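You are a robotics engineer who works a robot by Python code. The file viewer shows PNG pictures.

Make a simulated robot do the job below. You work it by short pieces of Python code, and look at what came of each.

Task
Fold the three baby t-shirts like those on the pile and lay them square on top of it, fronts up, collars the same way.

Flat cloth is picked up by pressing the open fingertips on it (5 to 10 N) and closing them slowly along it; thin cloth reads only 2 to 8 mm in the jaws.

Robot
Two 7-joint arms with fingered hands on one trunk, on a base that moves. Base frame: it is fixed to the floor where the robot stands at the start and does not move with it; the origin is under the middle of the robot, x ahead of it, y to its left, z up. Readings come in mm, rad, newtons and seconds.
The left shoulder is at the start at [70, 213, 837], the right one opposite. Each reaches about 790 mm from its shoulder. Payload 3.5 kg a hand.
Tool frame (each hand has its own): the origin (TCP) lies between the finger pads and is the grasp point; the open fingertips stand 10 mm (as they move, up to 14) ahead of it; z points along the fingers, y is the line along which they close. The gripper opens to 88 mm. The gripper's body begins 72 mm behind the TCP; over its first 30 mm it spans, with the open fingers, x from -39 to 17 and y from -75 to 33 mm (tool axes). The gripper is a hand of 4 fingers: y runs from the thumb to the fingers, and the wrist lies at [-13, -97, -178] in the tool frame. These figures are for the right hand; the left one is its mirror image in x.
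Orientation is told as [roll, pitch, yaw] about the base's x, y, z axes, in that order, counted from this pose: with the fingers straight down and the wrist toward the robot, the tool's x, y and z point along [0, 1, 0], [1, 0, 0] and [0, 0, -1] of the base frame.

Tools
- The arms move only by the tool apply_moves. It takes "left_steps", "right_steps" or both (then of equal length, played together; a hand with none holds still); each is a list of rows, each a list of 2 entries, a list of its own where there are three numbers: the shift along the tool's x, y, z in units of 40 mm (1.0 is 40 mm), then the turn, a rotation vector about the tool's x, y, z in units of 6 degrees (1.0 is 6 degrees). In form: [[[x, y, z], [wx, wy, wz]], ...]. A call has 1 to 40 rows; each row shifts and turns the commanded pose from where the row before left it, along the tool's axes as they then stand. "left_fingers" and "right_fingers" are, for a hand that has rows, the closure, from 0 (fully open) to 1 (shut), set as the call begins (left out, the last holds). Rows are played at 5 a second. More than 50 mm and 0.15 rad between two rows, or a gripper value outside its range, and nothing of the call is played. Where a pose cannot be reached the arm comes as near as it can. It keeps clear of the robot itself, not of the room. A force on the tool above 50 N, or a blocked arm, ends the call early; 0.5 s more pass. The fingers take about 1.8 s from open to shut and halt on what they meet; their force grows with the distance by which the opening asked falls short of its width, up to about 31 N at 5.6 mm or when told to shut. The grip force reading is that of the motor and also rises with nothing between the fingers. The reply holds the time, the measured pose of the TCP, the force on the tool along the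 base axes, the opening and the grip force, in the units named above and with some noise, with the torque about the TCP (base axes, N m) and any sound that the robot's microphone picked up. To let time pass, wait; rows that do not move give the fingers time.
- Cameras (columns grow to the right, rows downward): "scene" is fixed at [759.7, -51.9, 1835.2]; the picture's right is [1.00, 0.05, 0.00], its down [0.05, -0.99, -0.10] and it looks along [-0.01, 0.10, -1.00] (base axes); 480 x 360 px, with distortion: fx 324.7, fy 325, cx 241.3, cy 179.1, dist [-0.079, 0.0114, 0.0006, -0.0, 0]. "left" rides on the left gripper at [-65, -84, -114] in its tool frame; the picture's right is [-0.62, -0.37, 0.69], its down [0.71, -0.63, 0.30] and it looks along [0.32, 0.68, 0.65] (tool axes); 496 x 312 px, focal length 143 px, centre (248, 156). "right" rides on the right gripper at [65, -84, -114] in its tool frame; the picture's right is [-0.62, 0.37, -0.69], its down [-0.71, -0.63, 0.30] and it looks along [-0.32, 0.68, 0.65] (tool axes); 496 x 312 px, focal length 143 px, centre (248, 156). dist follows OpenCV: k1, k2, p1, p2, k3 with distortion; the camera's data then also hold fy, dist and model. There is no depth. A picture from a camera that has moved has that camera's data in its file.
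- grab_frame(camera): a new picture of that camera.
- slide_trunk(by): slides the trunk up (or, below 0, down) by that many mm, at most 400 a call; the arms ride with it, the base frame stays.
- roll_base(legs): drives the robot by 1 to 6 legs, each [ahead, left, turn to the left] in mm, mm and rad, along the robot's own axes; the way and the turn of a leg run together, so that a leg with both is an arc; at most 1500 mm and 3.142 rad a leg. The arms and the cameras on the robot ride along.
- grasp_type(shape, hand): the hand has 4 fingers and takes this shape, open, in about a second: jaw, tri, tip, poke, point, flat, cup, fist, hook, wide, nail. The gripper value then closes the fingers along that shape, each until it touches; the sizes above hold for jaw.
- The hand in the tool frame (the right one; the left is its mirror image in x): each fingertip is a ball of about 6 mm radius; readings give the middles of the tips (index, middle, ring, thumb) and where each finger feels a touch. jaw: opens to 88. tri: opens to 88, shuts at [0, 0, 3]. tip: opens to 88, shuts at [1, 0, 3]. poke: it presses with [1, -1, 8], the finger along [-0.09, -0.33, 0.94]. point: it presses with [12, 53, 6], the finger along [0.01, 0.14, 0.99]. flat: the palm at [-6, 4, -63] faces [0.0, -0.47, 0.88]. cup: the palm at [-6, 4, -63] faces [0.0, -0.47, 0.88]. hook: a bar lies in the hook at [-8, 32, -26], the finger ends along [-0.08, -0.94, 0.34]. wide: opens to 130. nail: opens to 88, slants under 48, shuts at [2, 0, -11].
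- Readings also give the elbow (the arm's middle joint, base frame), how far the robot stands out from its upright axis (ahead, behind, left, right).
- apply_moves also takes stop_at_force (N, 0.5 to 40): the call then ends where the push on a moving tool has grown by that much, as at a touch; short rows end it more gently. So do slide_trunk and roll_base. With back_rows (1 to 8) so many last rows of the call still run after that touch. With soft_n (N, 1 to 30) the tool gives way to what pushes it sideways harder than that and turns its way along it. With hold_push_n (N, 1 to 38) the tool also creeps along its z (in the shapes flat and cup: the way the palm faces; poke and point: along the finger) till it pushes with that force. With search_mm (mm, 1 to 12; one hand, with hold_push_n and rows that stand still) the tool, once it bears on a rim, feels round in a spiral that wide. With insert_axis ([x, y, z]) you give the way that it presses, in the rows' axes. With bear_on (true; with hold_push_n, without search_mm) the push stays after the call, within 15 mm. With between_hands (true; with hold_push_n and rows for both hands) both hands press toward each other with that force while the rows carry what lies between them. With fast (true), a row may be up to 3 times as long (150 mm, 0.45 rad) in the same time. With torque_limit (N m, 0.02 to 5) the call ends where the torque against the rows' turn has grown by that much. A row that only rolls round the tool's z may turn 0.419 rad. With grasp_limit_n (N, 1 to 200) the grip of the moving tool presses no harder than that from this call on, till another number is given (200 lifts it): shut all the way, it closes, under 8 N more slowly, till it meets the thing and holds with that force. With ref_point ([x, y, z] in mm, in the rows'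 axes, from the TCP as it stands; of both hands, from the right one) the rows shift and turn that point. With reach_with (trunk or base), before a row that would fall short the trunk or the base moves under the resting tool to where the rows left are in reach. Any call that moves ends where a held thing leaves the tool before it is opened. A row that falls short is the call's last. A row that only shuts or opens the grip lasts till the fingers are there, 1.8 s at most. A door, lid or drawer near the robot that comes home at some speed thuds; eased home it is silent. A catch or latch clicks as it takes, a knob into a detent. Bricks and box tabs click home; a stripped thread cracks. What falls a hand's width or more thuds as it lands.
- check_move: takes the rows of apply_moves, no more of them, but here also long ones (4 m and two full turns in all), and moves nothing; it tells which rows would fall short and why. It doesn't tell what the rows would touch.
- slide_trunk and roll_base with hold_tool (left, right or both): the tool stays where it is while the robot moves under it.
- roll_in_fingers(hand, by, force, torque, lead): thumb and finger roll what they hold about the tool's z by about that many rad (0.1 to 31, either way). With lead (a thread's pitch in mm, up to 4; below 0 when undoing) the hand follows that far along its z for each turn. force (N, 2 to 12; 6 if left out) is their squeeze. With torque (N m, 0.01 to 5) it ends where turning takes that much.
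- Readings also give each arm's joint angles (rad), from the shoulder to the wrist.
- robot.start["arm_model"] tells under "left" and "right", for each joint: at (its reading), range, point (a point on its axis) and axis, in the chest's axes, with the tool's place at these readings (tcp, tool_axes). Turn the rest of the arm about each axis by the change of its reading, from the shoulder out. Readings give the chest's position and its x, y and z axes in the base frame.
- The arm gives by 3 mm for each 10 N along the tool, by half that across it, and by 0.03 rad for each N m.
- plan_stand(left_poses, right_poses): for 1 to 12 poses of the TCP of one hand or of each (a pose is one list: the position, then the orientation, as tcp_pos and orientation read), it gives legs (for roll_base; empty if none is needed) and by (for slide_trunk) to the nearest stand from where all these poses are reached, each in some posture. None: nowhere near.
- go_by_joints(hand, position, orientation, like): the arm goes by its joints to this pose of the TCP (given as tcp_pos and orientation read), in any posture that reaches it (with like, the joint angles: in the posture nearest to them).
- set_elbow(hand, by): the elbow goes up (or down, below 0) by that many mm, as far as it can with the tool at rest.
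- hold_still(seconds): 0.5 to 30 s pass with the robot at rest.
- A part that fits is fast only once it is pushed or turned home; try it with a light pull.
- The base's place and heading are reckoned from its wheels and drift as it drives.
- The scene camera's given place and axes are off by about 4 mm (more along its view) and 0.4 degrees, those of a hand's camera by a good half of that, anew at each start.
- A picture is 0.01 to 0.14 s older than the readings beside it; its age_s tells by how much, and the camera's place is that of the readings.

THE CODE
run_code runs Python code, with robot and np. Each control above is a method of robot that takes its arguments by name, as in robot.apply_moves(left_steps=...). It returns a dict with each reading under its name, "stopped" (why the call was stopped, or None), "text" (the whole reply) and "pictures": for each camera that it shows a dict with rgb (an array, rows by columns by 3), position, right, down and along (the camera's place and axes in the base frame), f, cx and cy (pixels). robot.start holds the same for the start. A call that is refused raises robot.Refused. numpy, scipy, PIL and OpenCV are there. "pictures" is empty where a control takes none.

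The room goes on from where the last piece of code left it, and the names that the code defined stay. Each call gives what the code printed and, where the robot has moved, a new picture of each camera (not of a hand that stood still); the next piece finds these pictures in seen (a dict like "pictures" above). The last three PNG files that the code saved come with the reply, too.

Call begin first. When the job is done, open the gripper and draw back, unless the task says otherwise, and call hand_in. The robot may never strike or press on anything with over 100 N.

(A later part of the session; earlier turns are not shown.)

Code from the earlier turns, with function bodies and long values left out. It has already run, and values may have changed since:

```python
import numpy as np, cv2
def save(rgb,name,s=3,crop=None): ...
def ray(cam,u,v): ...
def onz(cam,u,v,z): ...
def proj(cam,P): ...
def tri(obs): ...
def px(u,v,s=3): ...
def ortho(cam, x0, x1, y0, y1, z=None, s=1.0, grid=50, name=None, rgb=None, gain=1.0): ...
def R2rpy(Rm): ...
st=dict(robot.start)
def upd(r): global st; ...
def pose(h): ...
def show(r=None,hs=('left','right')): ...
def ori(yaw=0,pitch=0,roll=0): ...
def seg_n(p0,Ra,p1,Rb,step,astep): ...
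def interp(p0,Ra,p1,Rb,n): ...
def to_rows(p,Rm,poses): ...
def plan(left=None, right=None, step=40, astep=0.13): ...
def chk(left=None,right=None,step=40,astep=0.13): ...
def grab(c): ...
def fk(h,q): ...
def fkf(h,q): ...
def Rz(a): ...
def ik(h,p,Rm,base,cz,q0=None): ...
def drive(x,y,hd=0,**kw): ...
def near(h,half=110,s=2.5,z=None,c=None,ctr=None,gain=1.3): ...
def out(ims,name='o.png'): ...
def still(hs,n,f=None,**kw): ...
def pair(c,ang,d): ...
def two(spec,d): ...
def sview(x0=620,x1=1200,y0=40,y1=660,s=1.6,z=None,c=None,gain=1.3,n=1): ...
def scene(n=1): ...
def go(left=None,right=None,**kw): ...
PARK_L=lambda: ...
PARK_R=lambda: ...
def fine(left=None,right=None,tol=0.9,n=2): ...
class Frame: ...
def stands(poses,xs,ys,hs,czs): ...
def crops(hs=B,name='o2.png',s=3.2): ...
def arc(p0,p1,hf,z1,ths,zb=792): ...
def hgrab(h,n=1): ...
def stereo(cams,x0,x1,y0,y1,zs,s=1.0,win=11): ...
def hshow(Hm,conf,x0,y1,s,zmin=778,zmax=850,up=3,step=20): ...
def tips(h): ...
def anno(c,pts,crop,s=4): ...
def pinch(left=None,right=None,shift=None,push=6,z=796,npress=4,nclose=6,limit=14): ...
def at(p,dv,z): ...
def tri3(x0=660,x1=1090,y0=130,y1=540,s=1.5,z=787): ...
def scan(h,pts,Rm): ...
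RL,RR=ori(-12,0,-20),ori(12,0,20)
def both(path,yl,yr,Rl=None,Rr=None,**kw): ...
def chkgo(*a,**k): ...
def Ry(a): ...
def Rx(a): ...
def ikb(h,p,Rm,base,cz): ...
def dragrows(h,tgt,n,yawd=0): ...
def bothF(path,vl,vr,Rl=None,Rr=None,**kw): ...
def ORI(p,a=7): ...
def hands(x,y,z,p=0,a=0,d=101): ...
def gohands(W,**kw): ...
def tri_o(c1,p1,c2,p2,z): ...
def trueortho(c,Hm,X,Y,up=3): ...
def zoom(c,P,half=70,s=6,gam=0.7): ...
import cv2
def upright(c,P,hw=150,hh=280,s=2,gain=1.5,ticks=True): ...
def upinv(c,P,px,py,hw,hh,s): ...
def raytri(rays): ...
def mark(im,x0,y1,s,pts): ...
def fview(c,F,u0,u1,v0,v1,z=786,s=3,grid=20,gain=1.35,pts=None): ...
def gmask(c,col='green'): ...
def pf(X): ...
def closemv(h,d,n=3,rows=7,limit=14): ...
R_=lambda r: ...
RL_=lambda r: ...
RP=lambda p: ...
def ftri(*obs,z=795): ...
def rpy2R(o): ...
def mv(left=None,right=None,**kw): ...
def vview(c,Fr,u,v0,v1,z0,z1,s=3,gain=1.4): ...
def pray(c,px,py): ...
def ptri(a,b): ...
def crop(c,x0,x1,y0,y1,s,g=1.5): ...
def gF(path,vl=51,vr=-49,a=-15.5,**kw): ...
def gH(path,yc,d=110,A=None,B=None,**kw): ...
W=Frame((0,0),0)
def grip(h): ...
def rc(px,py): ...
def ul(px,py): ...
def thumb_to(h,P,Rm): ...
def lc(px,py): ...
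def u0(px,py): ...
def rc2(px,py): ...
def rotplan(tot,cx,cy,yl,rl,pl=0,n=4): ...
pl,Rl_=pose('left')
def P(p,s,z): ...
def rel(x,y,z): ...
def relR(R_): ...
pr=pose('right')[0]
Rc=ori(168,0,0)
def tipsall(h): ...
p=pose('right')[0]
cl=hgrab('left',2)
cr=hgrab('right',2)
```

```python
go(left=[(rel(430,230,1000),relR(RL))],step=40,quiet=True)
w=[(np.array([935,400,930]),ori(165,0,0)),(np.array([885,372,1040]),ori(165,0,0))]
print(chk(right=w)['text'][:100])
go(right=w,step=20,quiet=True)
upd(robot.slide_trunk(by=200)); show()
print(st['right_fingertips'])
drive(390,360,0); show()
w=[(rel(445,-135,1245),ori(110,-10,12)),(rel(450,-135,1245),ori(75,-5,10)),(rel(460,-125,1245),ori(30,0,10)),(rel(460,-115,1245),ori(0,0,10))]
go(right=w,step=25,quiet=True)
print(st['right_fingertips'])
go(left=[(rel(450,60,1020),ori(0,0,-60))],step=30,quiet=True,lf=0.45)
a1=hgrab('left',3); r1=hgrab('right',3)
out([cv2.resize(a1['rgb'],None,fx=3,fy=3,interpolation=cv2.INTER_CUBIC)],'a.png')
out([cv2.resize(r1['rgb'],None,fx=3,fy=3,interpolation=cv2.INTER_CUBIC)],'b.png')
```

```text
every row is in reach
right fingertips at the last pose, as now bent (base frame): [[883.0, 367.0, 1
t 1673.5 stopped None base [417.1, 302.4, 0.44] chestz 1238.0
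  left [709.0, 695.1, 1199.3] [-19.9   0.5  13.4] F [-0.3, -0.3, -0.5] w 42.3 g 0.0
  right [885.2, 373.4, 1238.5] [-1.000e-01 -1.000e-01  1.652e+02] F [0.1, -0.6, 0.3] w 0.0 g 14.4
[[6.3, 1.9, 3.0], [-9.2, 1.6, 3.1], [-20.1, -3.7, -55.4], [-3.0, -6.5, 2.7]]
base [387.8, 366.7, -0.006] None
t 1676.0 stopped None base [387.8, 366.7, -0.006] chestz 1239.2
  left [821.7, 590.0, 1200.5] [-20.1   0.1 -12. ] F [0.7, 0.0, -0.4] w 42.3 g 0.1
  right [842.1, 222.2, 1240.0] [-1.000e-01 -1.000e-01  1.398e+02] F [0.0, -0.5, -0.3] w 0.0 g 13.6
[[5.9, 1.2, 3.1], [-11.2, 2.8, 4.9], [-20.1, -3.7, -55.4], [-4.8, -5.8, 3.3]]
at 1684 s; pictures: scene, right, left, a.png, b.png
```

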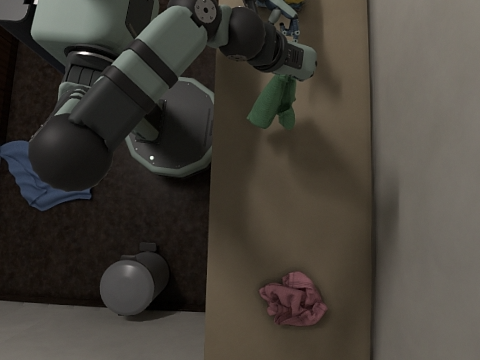

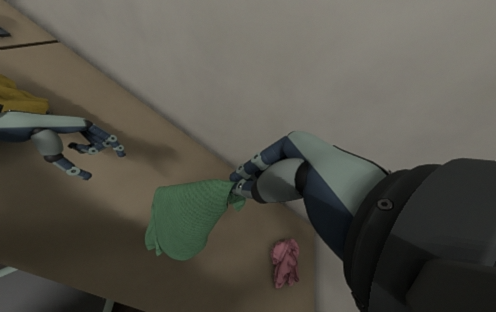

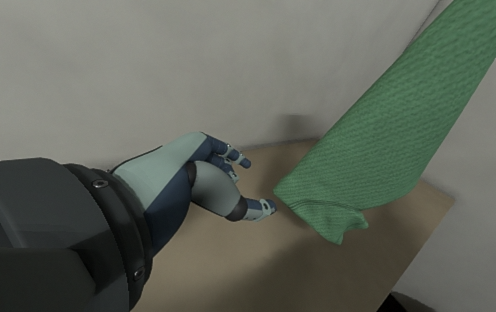

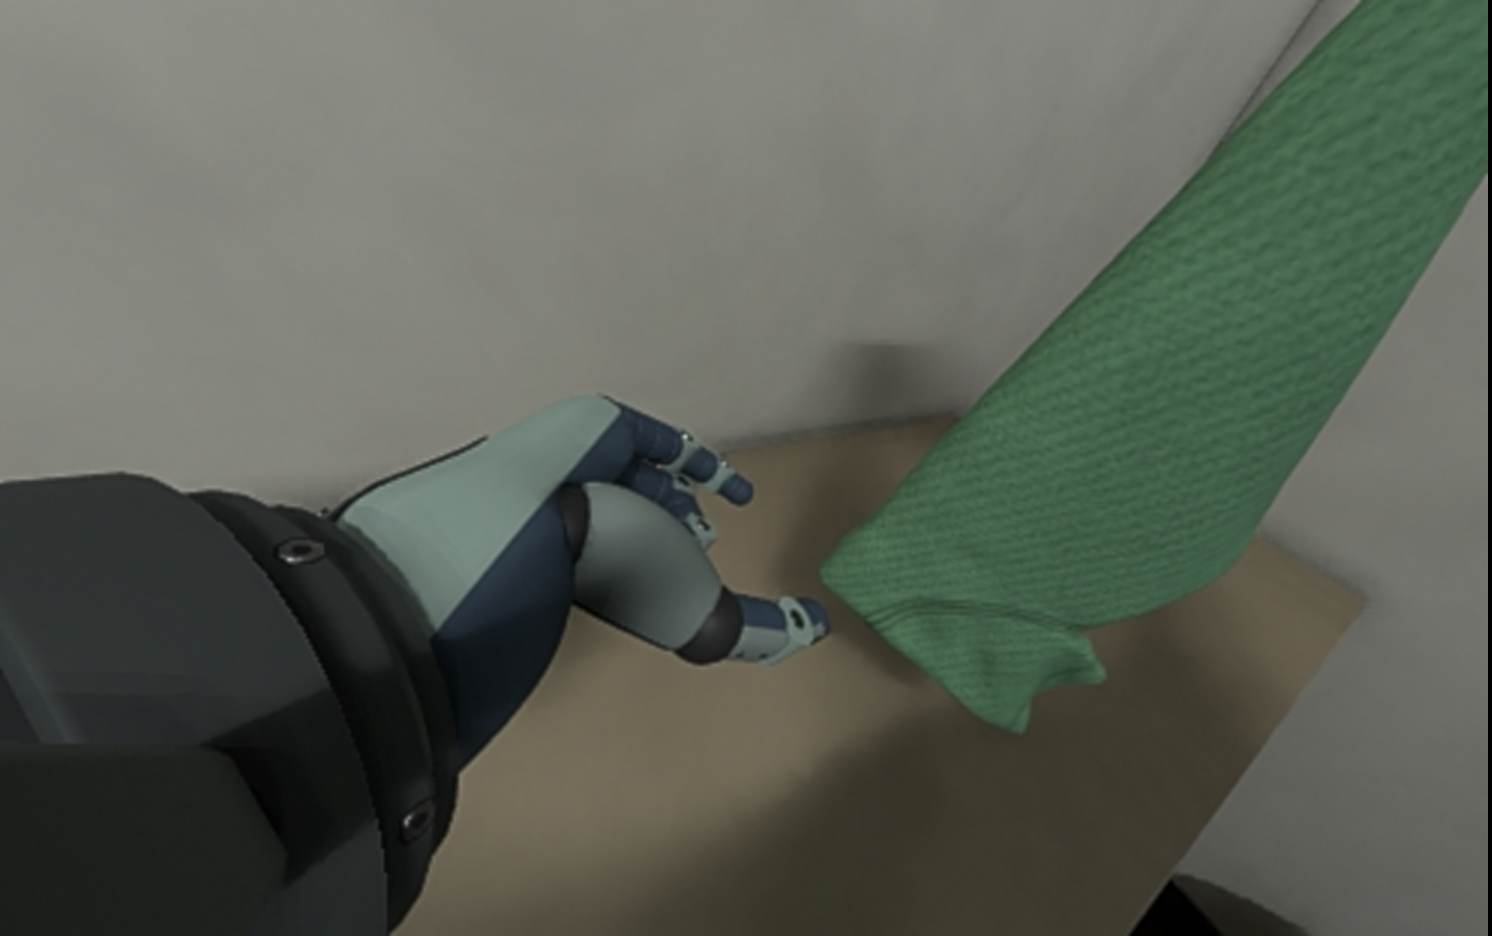

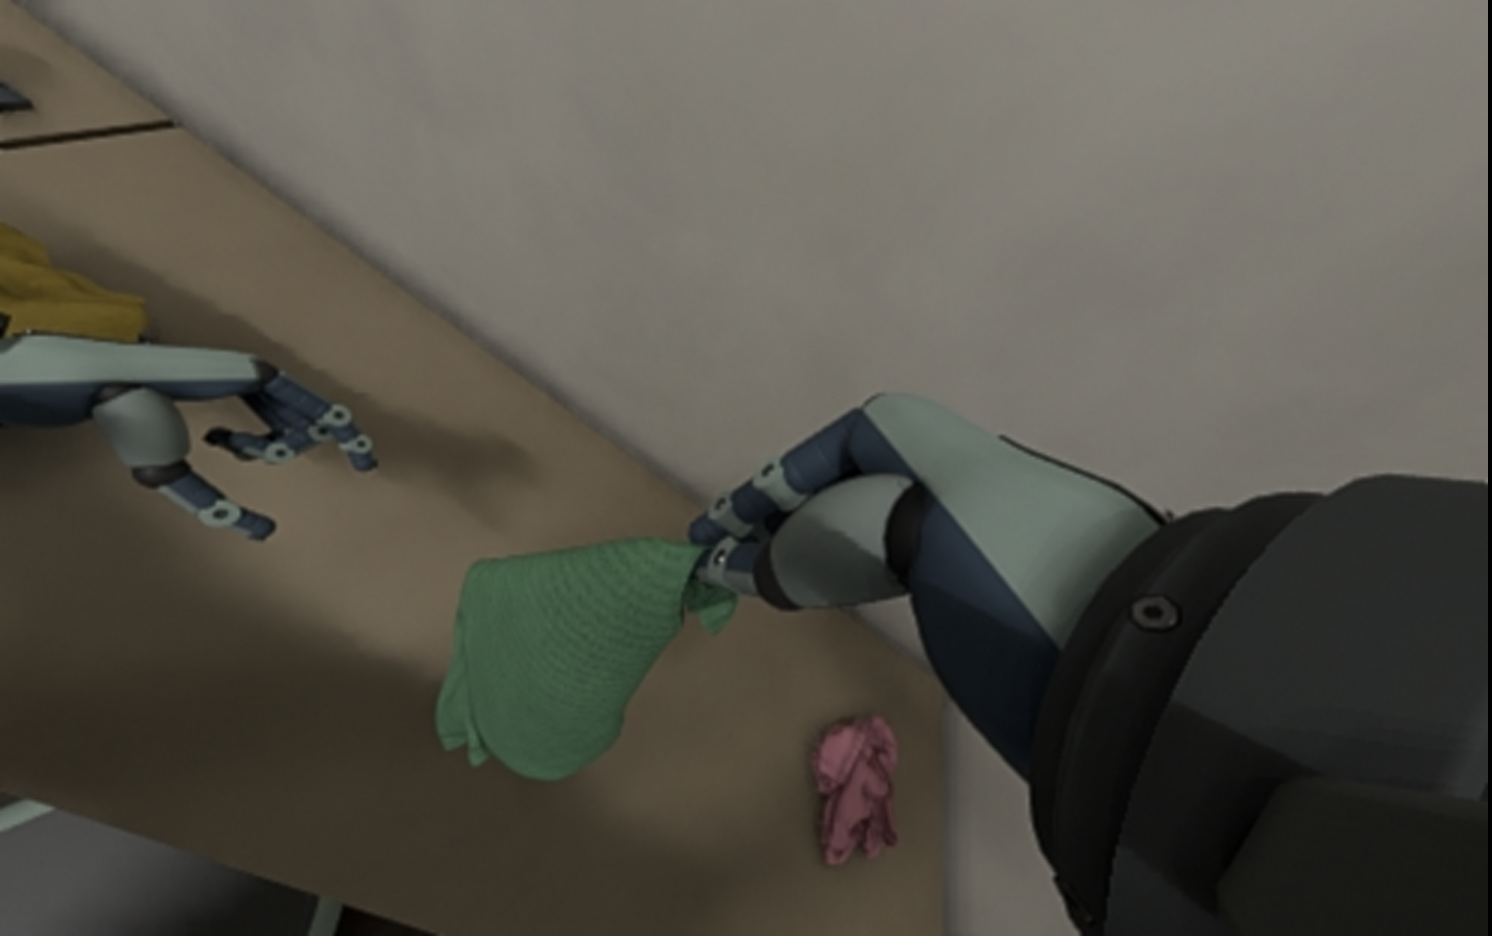

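```python
go(left=[(rel(450,90,1020),ori(0,0,-60))],step=30,quiet=True)
w=[(rel(460,-125,1245),ori(30,0,10)),(rel(450,-135,1245),ori(75,-5,10)),(rel(445,-135,1245),ori(110,-10,12)),(rel(445,-135,1245),ori(130,-5,5))]
go(right=w,step=25,quiet=True)
print(st['right_fingertips'])
go(left=[(rel(450,40,1000),ori(0,0,-65))],step=30,quiet=True)
a1=hgrab('left',3); r1=hgrab('right',3)
out([cv2.resize(a1['rgb'],None,fx=3,fy=3,interpolation=cv2.INTER_CUBIC)],'a.png')
out([crop(r1,100,280,140,290,6)],'b.png')
```

```text
[[5.9, 1.2, 3.1], [-11.2, 2.8, 4.9], [-20.1, -3.7, -55.4], [-3.1, -6.5, 2.9]]
at 1691 s; pictures: scene, right, left, a.png, b.png
```

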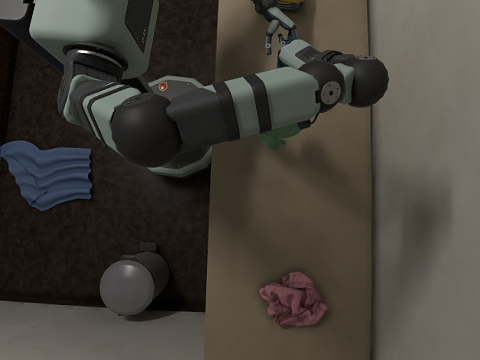

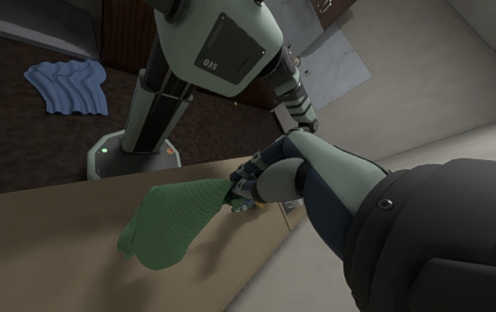

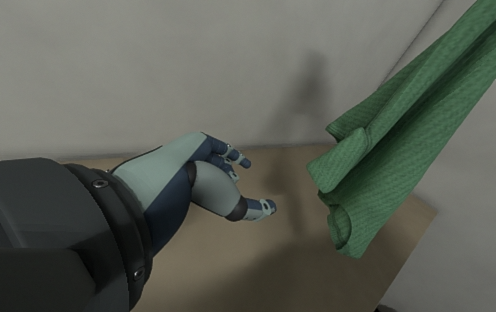

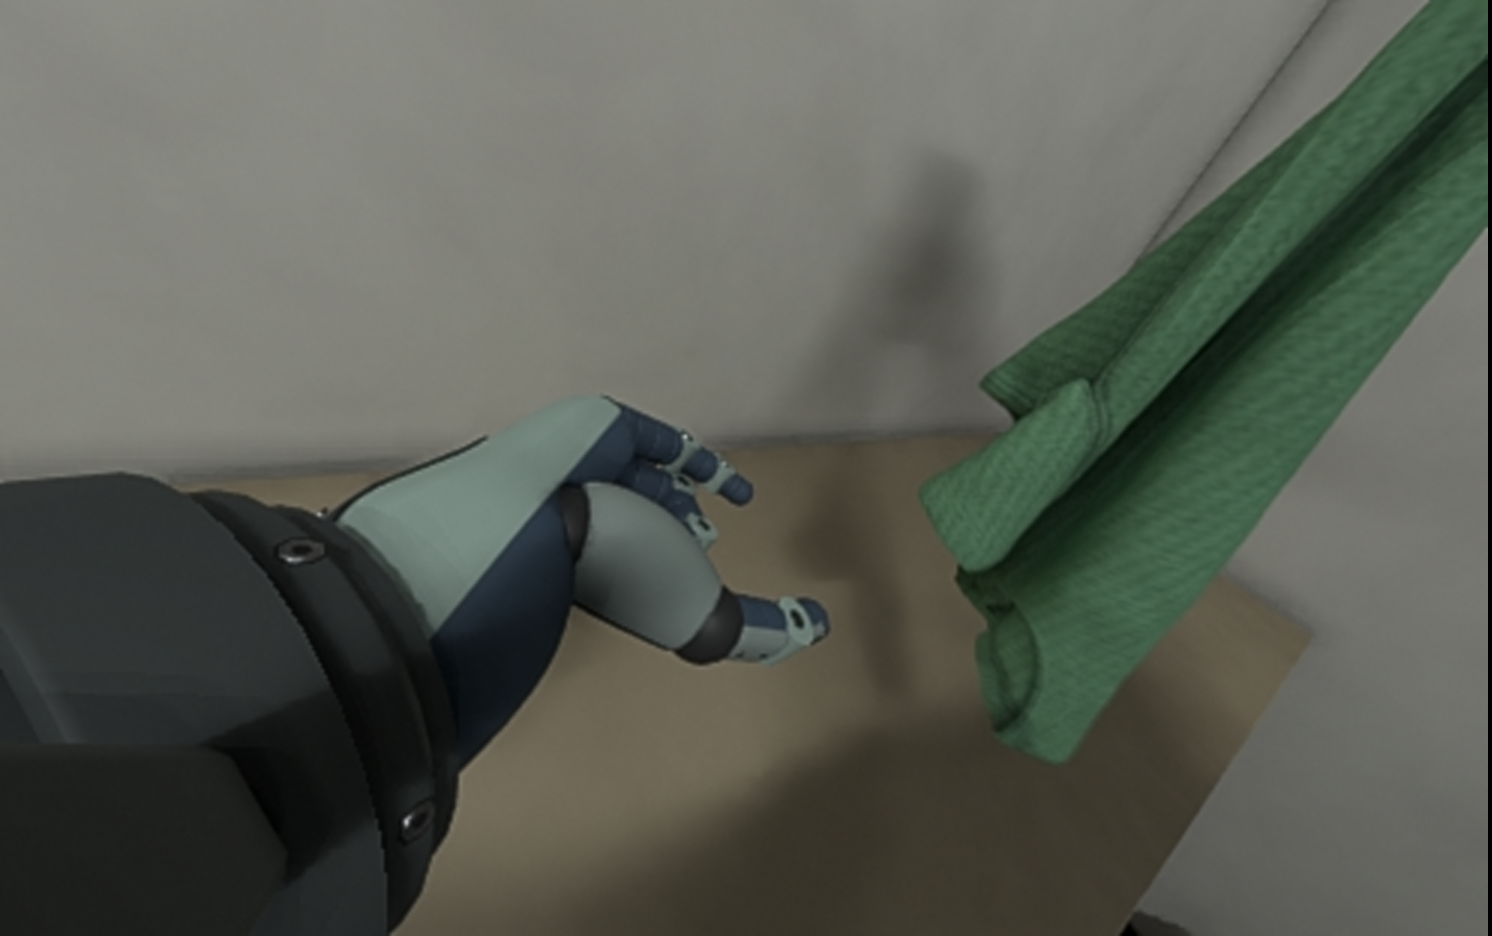

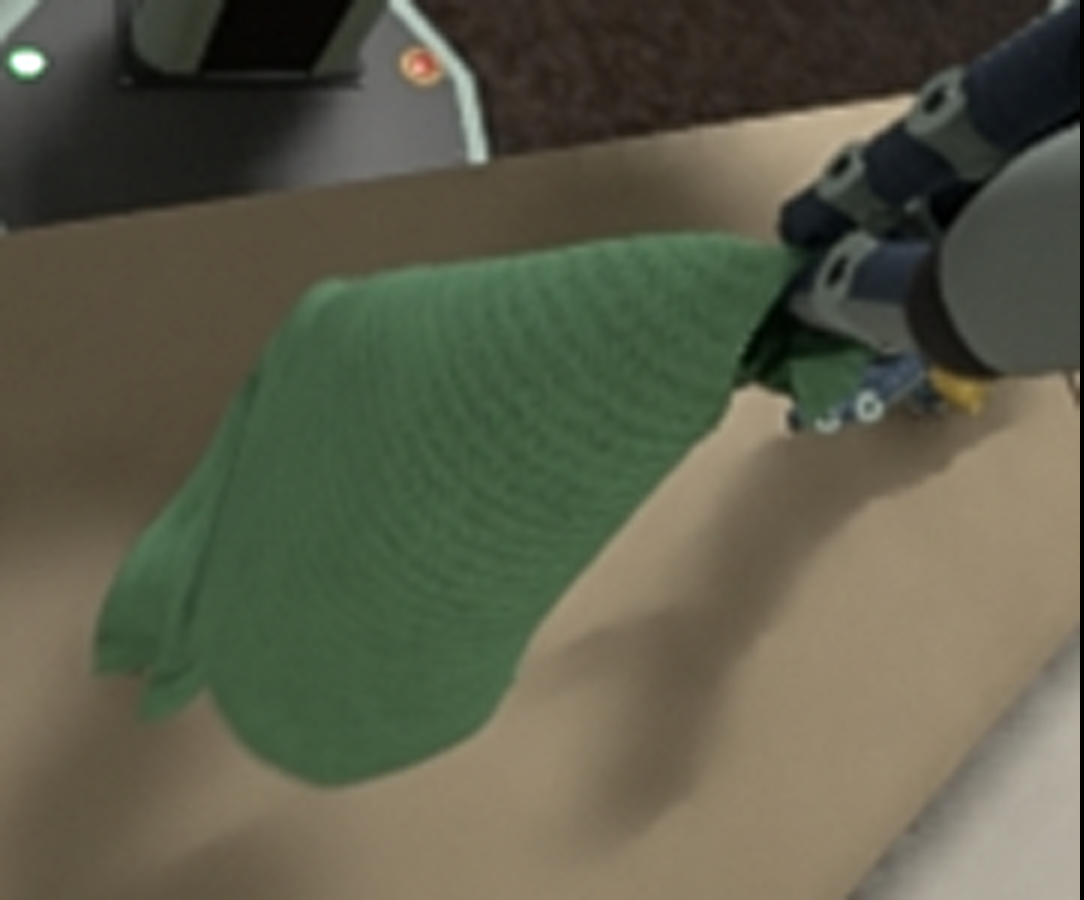

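```python
go(left=[(rel(480,80,1000),ori(-10,0,-65))],step=30,quiet=True)
w=[(rel(445,-135,1245),ori(155,0,0)),(rel(445,-135,1245),ori(185,0,0))]
go(right=w,step=25,quiet=True)
print(st['right_fingertips'])
go(left=[(rel(530,0,990),ori(-25,0,-65))],step=30,quiet=True)
a1=hgrab('left',3)
go(left=[(rel(455,10,960),ori(0,0,-72))],step=30,quiet=True)
a2_=hgrab('left',3)
out([crop(a1,250,496,30,290,4),crop(a2_,250,496,30,290,4)],'a.png')
```

```text
[[6.2, 2.0, 2.8], [-11.2, 2.8, 4.9], [-20.1, -3.7, -55.4], [-3.1, -6.5, 2.9]]
at 1700 s; pictures: scene, right, left, a.png
```

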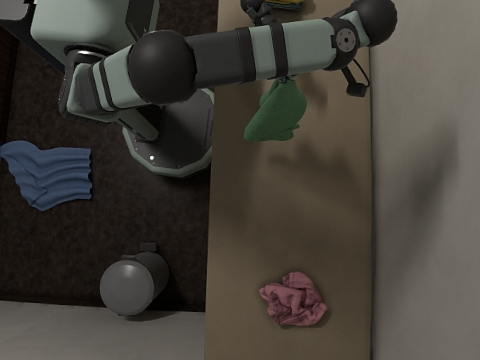

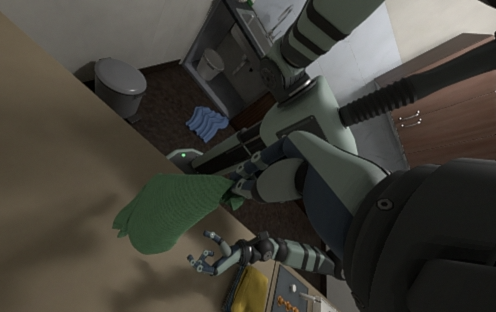

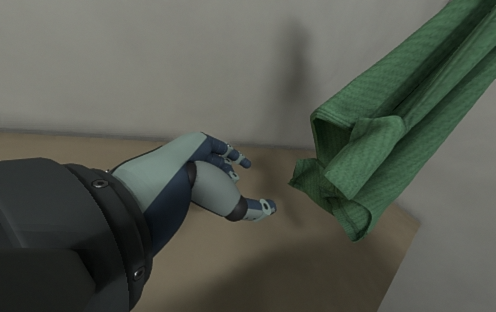

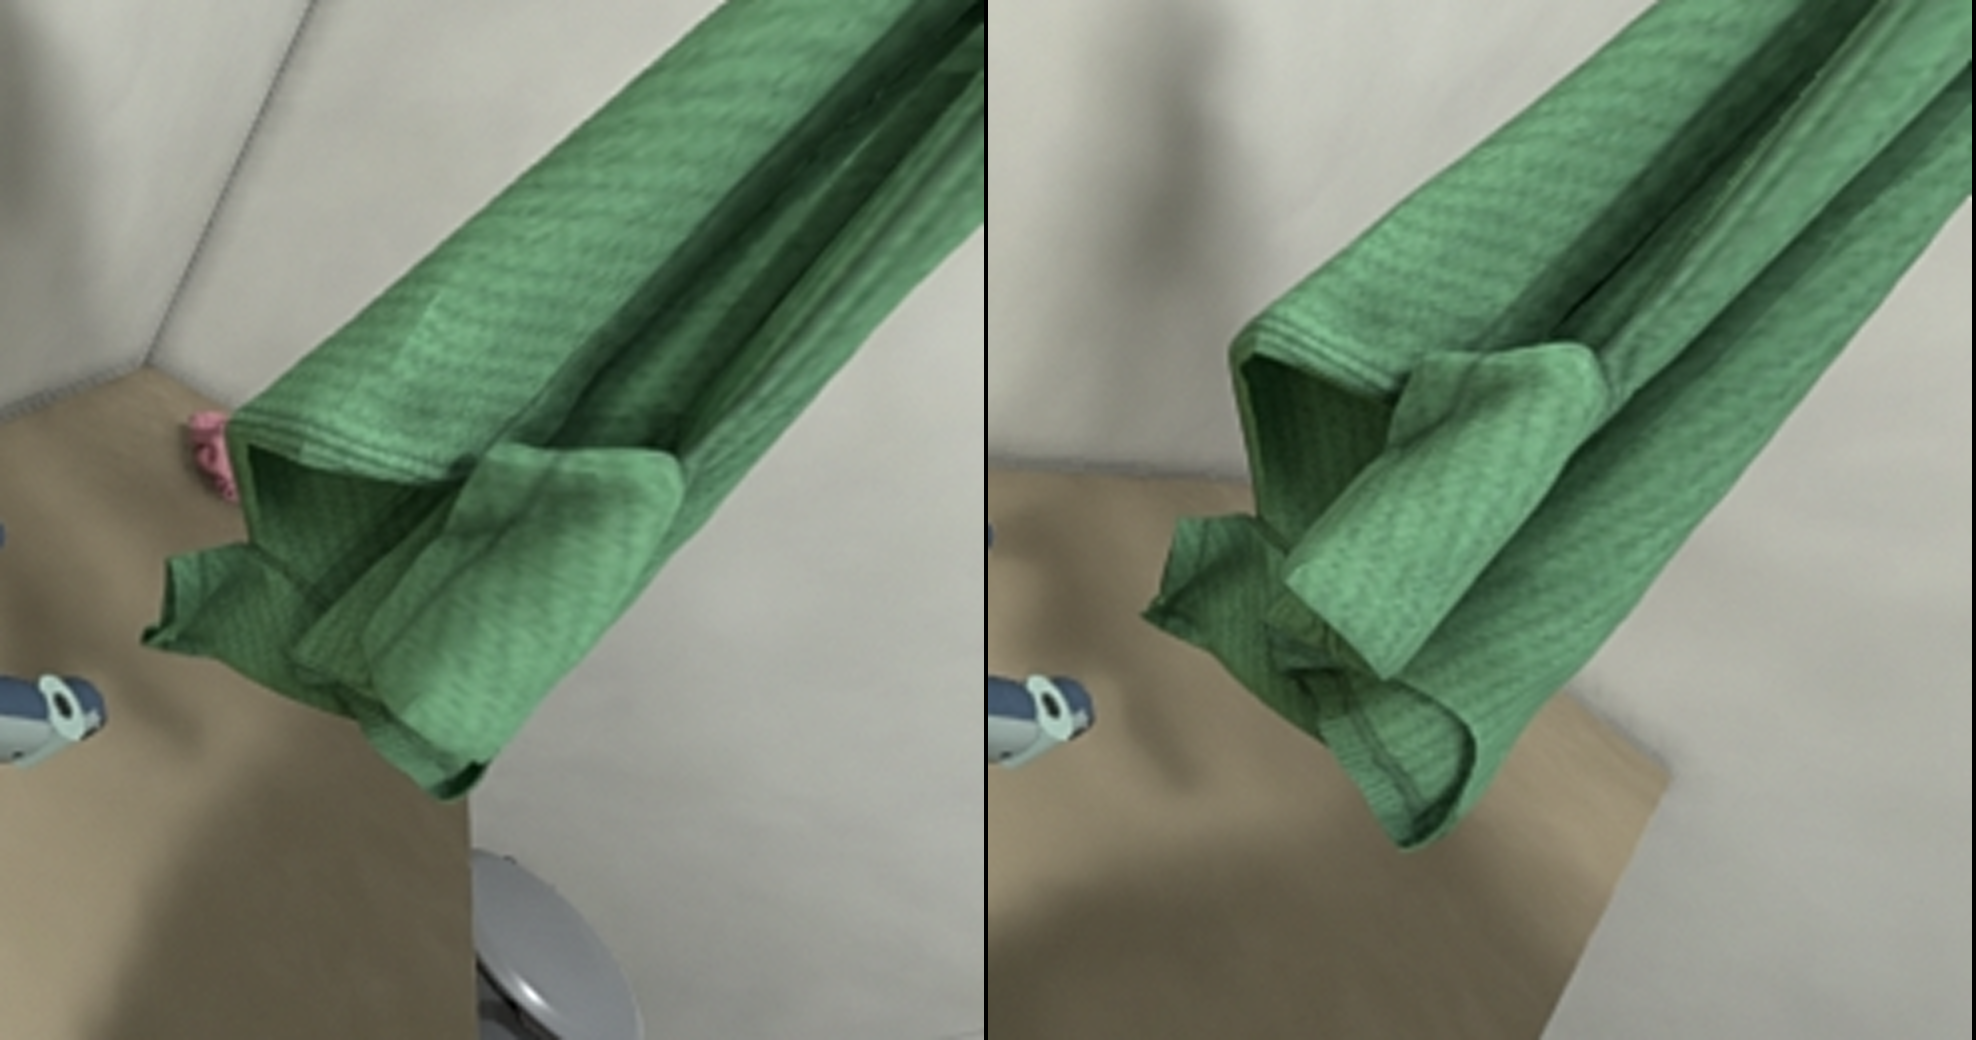

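```python
def tri2(ca,pa,cb,pb): return raytri([pray(ca,*pa),pray(cb,*pb)])
def cp(x,y,x0,y0,s): return (x0+x/s,y0+y/s)
print('fold',tri2(a1,cp(235,430,250,30,4),a2_,cp(1237-988,350,250,30,4)))
print('inner',tri2(a1,cp(440,483,250,30,4),a2_,cp(1385-988,393,250,30,4)))
print('armpit held',tri2(a1,cp(680,470,250,30,4),a2_,cp(1600-988,375,250,30,4)))
print('sleeve tip corner',tri2(a1,cp(490,447,250,30,4),a2_,cp(1420-988,357,250,30,4)))
print('free armpit',tri2(a1,cp(250,545,250,30,4),a2_,cp(1258-988,517,250,30,4)))
print('free cuff',tri2(a1,cp(145,637,250,30,4),a2_,cp(1145-988,612,250,30,4)))
show()
r1=hgrab('right',3)
out([crop(r1,100,280,140,290,6)],'b.png')
```

```text
fold (array([ 913.3,  268.9, 1026.8]), [0.1, 0.1])
inner (array([ 857.2,  268.1, 1041.1]), [1.5, 1.5])
armpit held (array([ 821.2,  262.7, 1067.9]), [1.7, 1.7])
sleeve tip corner (array([ 854.6,  270.5, 1054.9]), [2.5, 2.5])
free armpit (array([891.5, 216.1, 965.3]), [0.9, 0.9])
free cuff (array([907.3, 216.1, 883.2]), [1.8, 1.8])
t 1699.3 stopped None base [387.9, 366.7, -0.006] chestz 1239.6
  left [843.6, 374.7, 960.7] [-71.6  -0.1   0.2] F [0.4, 0.1, 0.3] w 47.3 g 0.2
  right [831.7, 228.5, 1245.6] [-1.000e-01 -3.000e-01 -1.754e+02] F [-0.4, -0.3, 0.4] w 0.0 g 14.5
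at 1700 s; pictures: b.png
```

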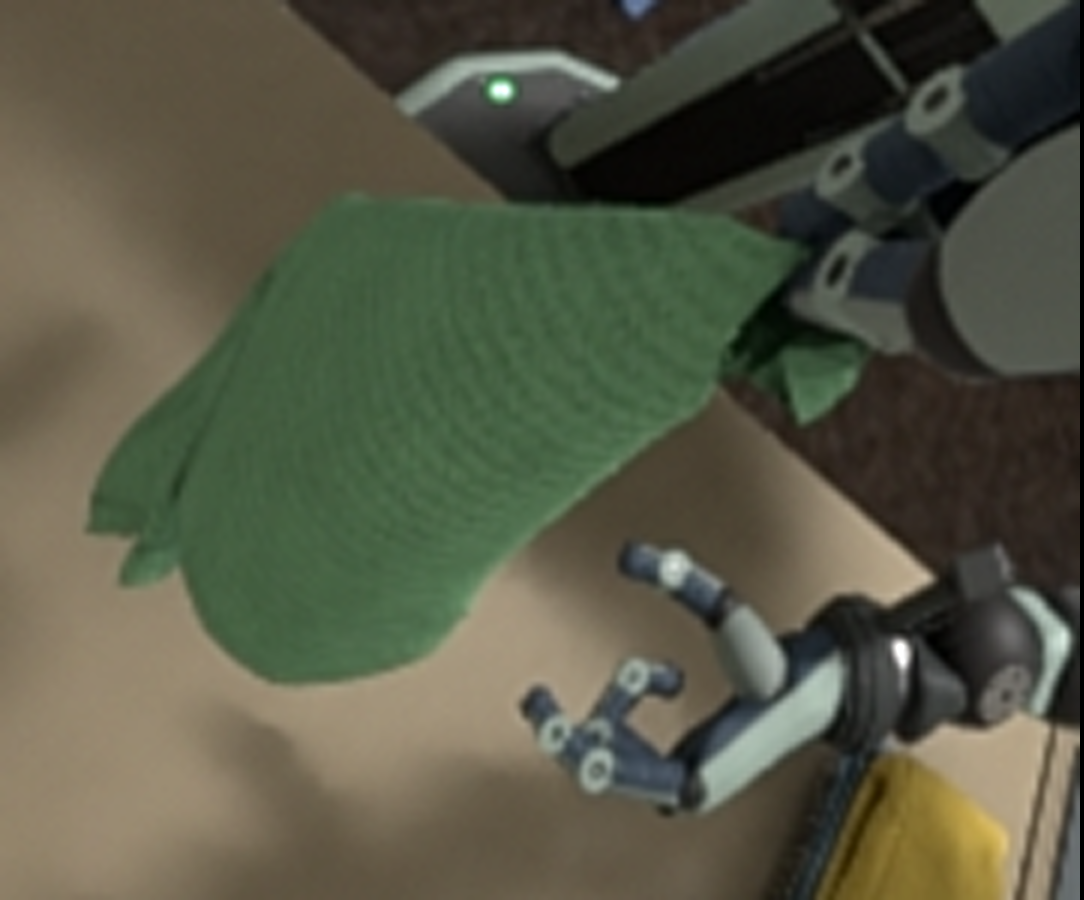

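```python
go(left=[(rel(440,130,1000),ori(0,0,-65))],step=30,quiet=True)
w=[(rel(445,-135,1245),ori(150,0,0)),(rel(445,-135,1245),ori(110,-10,12)),(rel(450,-135,1245),ori(75,-5,10)),(rel(460,-125,1245),ori(30,0,10)),(rel(480,-115,1245),ori(-10,0,5)),(rel(500,-115,1245),ori(-55,0,5))]
print(chk(right=w)['text'][:100])
go(right=w,step=25,quiet=True)
print(st['right_fingertips'])
w=[(rel(400,50,1010),ori(25,0,-68))]
print(chk(left=w)['text'][:100])
go(left=w,step=30,quiet=True)
a1=hgrab('left',3)
go(left=[(rel(440,60,970),ori(15,0,-72))],step=30,quiet=True)
a2_=hgrab('left',3)
out([crop(a1,250,496,30,290,4),crop(a2_,250,496,30,290,4)],'a.png'); show()
```

```text
every row is in reach
right fingertips at the last pose, as now bent (base frame): [[892.0, 251.0, 1
[[6.2, 2.0, 2.8], [-11.2, 2.8, 4.9], [-20.1, -3.7, -55.4], [-3.1, -6.5, 2.9]]
every row is in reach
left fingertips at the last pose, as now bent (base frame): [[817.0, 424.0, 10
t 1712.4 stopped None base [387.9, 366.7, -0.006] chestz 1237.8
  left [828.2, 423.7, 968.6] [-72.2  -0.2  15.1] F [-0.2, -0.7, 0.1] w 47.3 g 0.0
  right [885.3, 250.0, 1244.3] [  5.2  -0.2 -54.5] F [-0.4, -0.6, -0.7] w 0.0 g 14.0
at 1713 s; pictures: scene, right, left, a.png
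```

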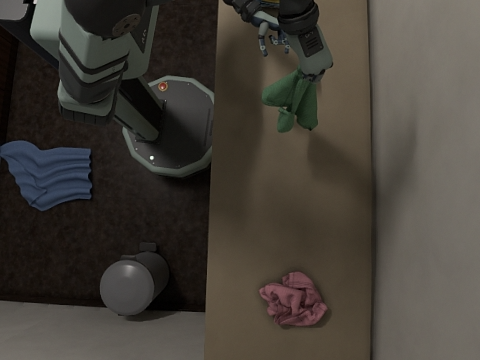

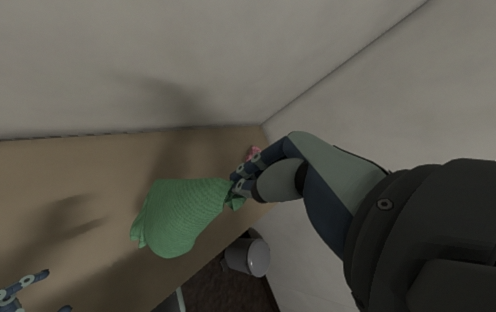

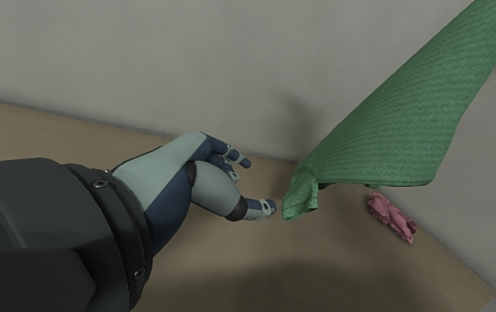

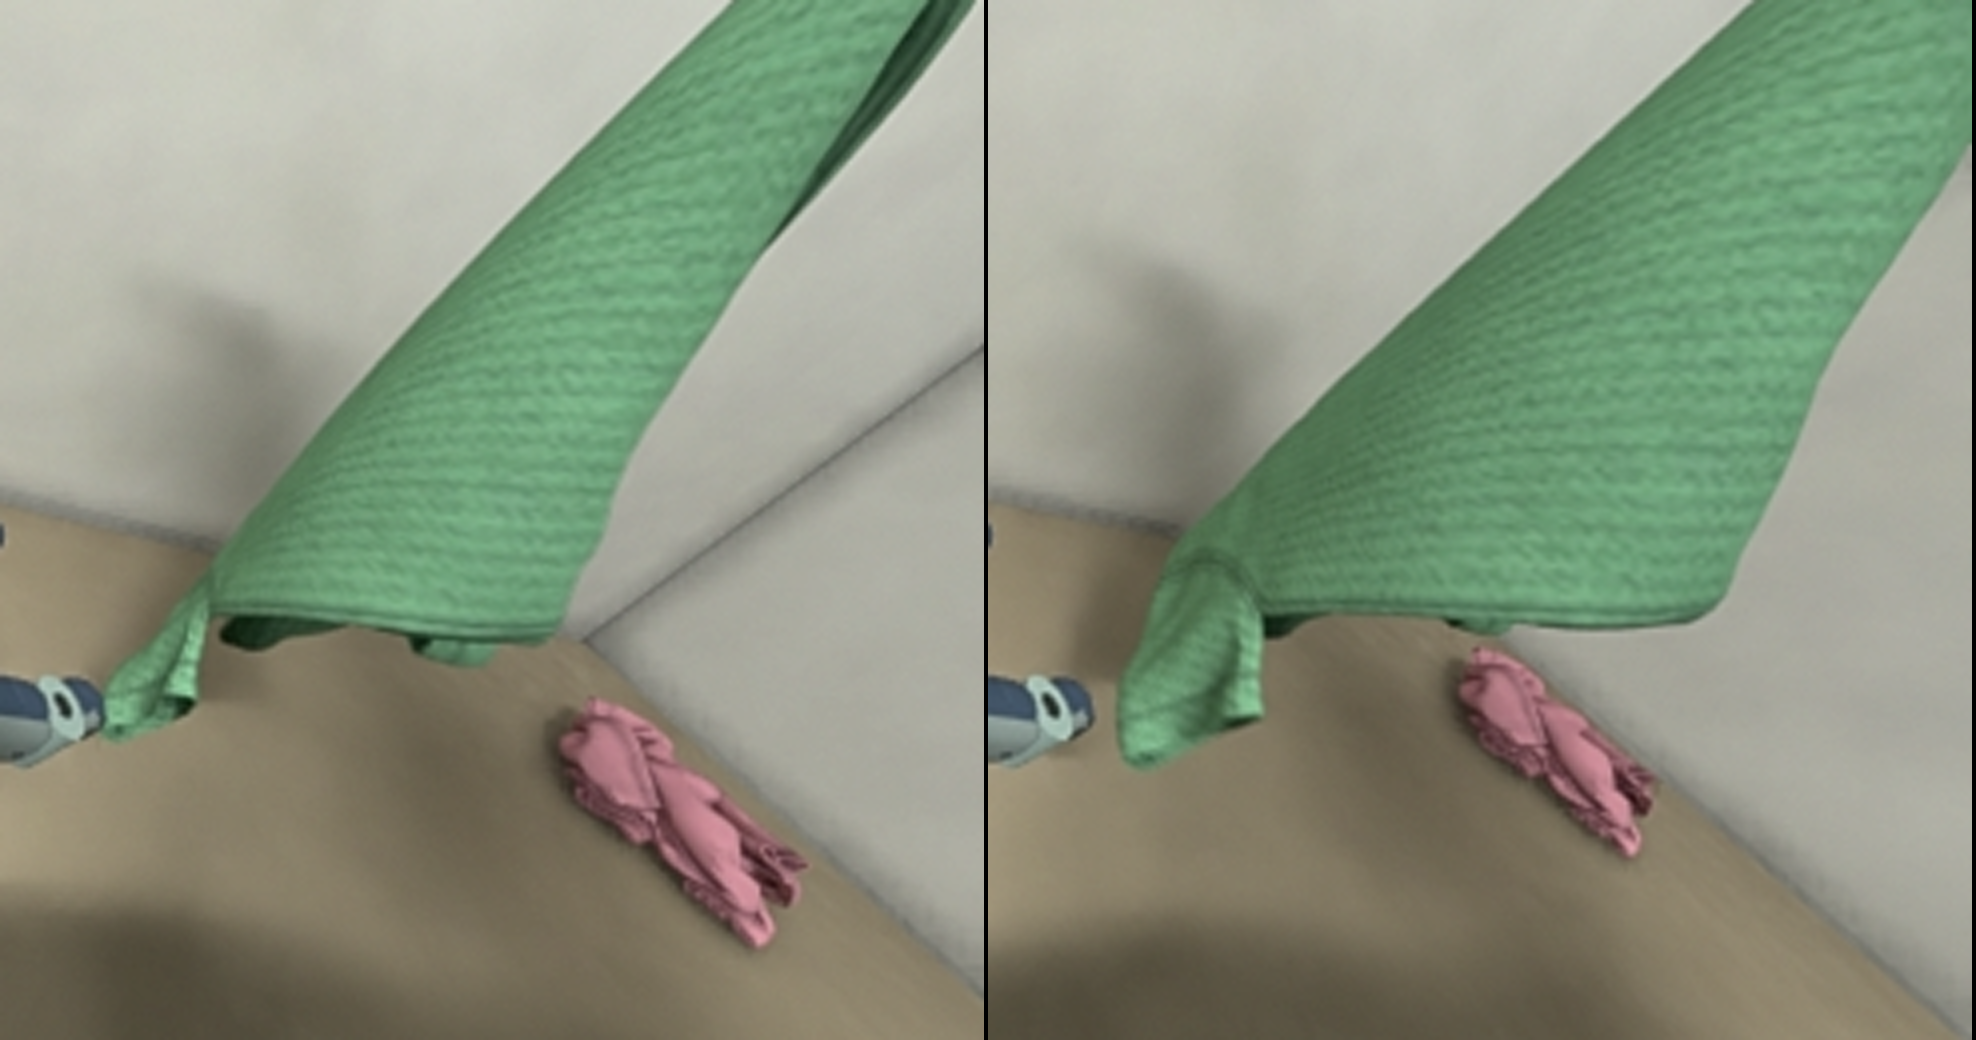

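```python
go(right=[(rel(560,-70,1245),ori(-60,0,5))],step=20,quiet=True)
pr=pose('right')[0]
Ft=pr+Rz(-60-184.6)@[81.6,40.4,-219]; print(Ft)
Rl_=ori(35,0,-72); ap=Rl_[:,2].copy(); ap[2]=0; ap/=np.linalg.norm(ap)
w=[(Ft-ap*70+[0,0,12],Rl_)]
print(chk(left=w+[(Ft+ap*15+[0,0,12],Rl_)])['text'][:200])
go(left=w,step=25,quiet=True,lf=0.35)
a1=hgrab('left',3); r1=hgrab('right',3)
def mark(c,pts,x0,x1,y0,y1,s):
    im=np.ascontiguousarray(crop(c,x0,x1,y0,y1,s))
    for P_ in pts:
        d=np.array(P_,float)-np.array(c['position']); z=d@np.array(c['along'])
        px=c['cx']+c['f']*(d@np.array(c['right']))/z; py=c['cy']+c['f']*(d@np.array(c['down']))/z
        cv2.circle(im,(int((px-x0)*s),int((py-y0)*s)),7,(255,0,0),2)
    return im
out([mark(a1,[Ft],200,440,60,280,4),mark(r1,[Ft],40,280,130,312,4)],'a.png'); show()
```

```text
NOT MOVED: right hand would fall short: row 2 (row 2: the arm would meet the robot's body; short by 25.0 mm and 0.035 rad; the last pose is in reach with the trunk moved by -150.0 mm; with reach_with the robot looks for a place from which the rows are in reach)
right fingertips at the last pose, as now bent (base frame): [[954.0, 294.0, 1243.0], [940.0, 285.0, 1241.0], [923.0, 283.0, 1298.0], [942.0, 296.0, 1242.0]]
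Traceback (most recent call last):
  File "code332", line 1, in <module>
    go(right=[(rel(560,-70,1245),ori(-60,0,5))],step=20,quiet=True)
    ~~^^^^^^^^^^^^^^^^^^^^^^^^^^^^^^^^^^^^^^^^^^^^^^^^^^^^^^^^^^^^^
  File "code23", line 3, in go
    def go(left=None,right=None,**kw): return _go(left,right,**kw)
                                              ~~~^^^^^^^^^^^^^^^^^
  File "code18", line 12, in go
    if not c.startswith('every'): print('NOT MOVED:',c); raise RuntimeError('unreachable')
                                                         ^^^^^^^^^^^^^^^^^^^^^^^^^^^^^^^^^
RuntimeError: unreachable
at 1715 s; pictures: scene
```

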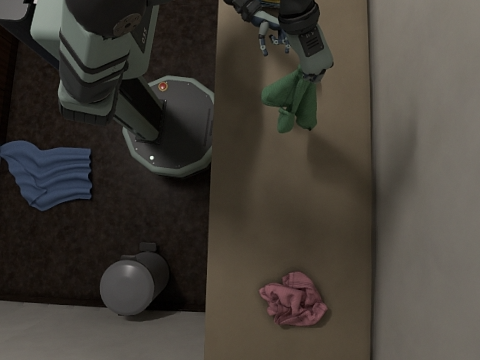

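```python
pr=pose('right')[0]
Ft=pr+Rz(-54.5-184.6)@[81.6,40.4,-219]; print(Ft)
for yw in (35,25,15):
    Rl_=ori(yw,0,-72); ap=Rl_[:,2].copy(); ap[2]=0; ap/=np.linalg.norm(ap)
    w=[(Ft-ap*70+[0,0,12],Rl_)]
    t=chk(left=w+[(Ft+ap*15+[0,0,12],Rl_)])['text']; print(yw,t[:120])
    if t.startswith('every'): break
go(left=w,step=25,quiet=True,lf=0.35)
a1=hgrab('left',3); r1=hgrab('right',3)
def mark(c,pts,x0,x1,y0,y1,s):
    im=np.ascontiguousarray(crop(c,x0,x1,y0,y1,s))
    for P_ in pts:
        d=np.array(P_,float)-np.array(c['position']); z=d@np.array(c['along'])
        px=c['cx']+c['f']*(d@np.array(c['right']))/z; py=c['cy']+c['f']*(d@np.array(c['down']))/z
        cv2.circle(im,(int((px-x0)*s),int((py-y0)*s)),7,(255,0,0),2)
    return im
out([mark(a1,[Ft],200,440,60,280,4),mark(r1,[Ft],40,280,130,312,4)],'a.png'); show()
```

```text
[ 808.72921164  299.27102972 1025.3       ]
35 left hand would fall short: row 3 (row 3: the arm would meet the robot's body; short by 25.0 mm and 0.07 rad; another po
25 every row is in reach
left fingertips at the last pose, as now bent (base frame): [[844.0, 295.0, 1037.0], [796.0, 319.0
t 1716.0 stopped None base [387.9, 366.7, -0.006] chestz 1239.9
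  left [779.3, 360.8, 1038.4] [-72.1   0.4  25. ] F [-0.4, 0.1, -0.1] w 56.2 g 0.0
  right [884.1, 248.3, 1243.4] [  5.2  -0.1 -54.5] F [-0.5, 0.1, -0.4] w 0.0 g 14.0
at 1716 s; pictures: scene, left, a.png
```

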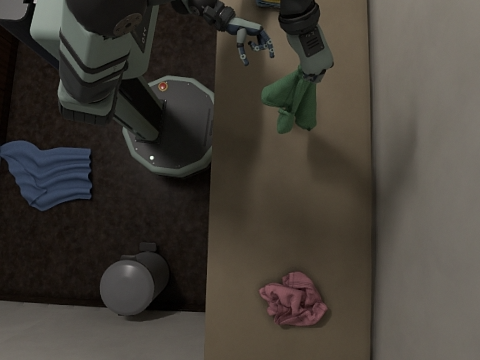

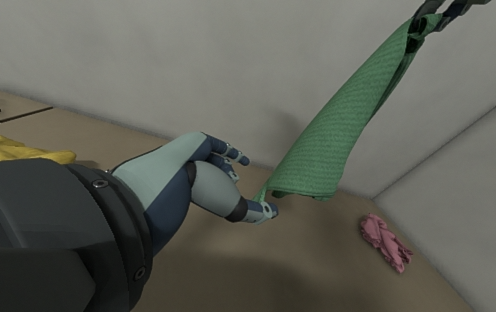

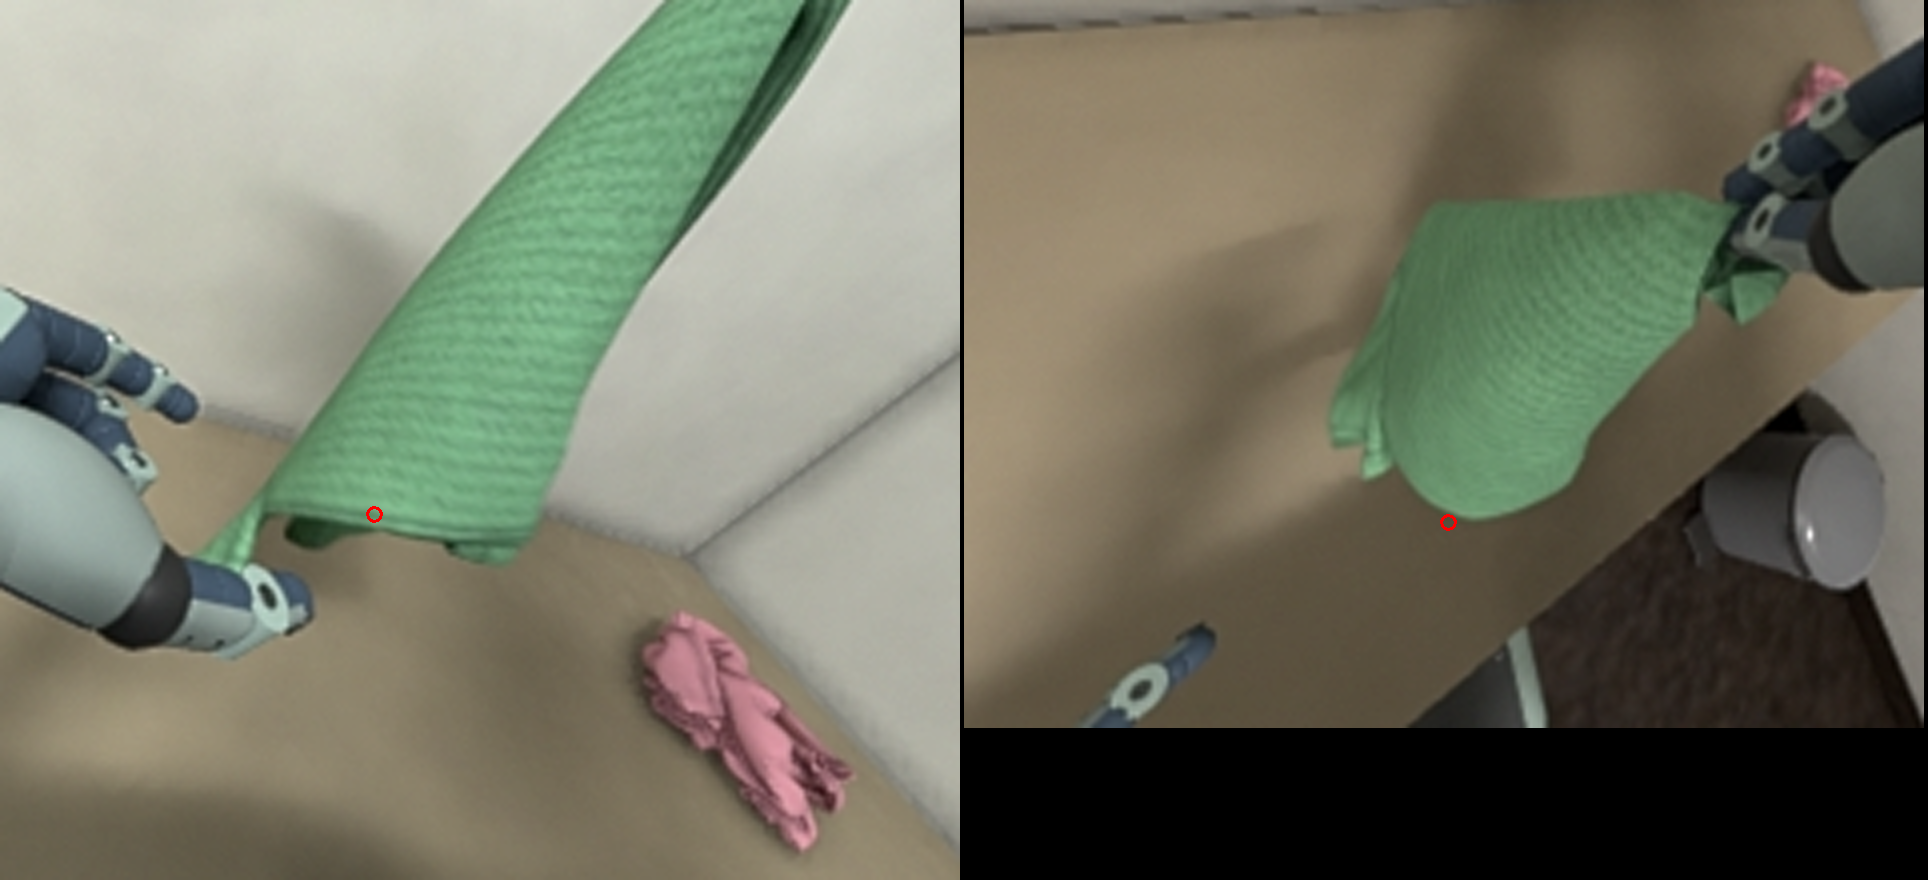

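```python
tgt=np.array([812,283,1040.])
go(left=[(tgt-ap*40,Rl_),(tgt,Rl_)],step=15,quiet=True)
a1=hgrab('left',2)
closemv('left',[0,0,0],n=3,rows=11,limit=12)
print(grip('left'))
a2_=hgrab('left',2)
go(left=[(np.array([815,340,1060]),ori(20,0,-68)),(np.array([835,400,1100]),ori(10,0,-60))],right=[(np.array([875,245,1245]),ori(-35,0,5)),(np.array([860,240,1245]),ori(-15,0,8))],step=16,quiet=True)
print(grip('left'),st['right_fingertips'])
a3=hgrab('left',2); r1=hgrab('right',2)
out([crop(a1,200,440,60,280,4),crop(a2_,200,440,60,280,4)],'a.png')
out([cv2.resize(a3['rgb'],None,fx=2,fy=2,interpolation=cv2.INTER_CUBIC),cv2.resize(r1['rgb'],None,fx=2,fy=2,interpolation=cv2.INTER_CUBIC)],'b.png')
```

```text
t 1724.4 stopped None base [387.9, 366.7, -0.006] chestz 1237.7
  left [811.4, 284.6, 1039.0] [-72.   -0.3  24.8] F [-0.3, -0.1, -0.1] w 0.0 g 12.6
[[-2.5, -7.9, -1.4], [4.9, 3.4, -0.6]]
('left', [-2.5, -7.9, -1.4], [4.9, 3.4, -0.6], 'gap', 13.5, 'dx', -7.4, 'g', 12.6)
('left', [-2.8, -3.6, 1.0], [6.4, 0.5, 0.2], 'gap', 10.1, 'dx', -9.2, 'g', 12.3) [[6.2, 2.0, 2.8], [-11.2, 2.8, 4.9], [-20.1, -3.7, -55.4], [-3.1, -6.5, 2.9]]
at 1728 s; pictures: scene, right, left, a.png, b.png
```

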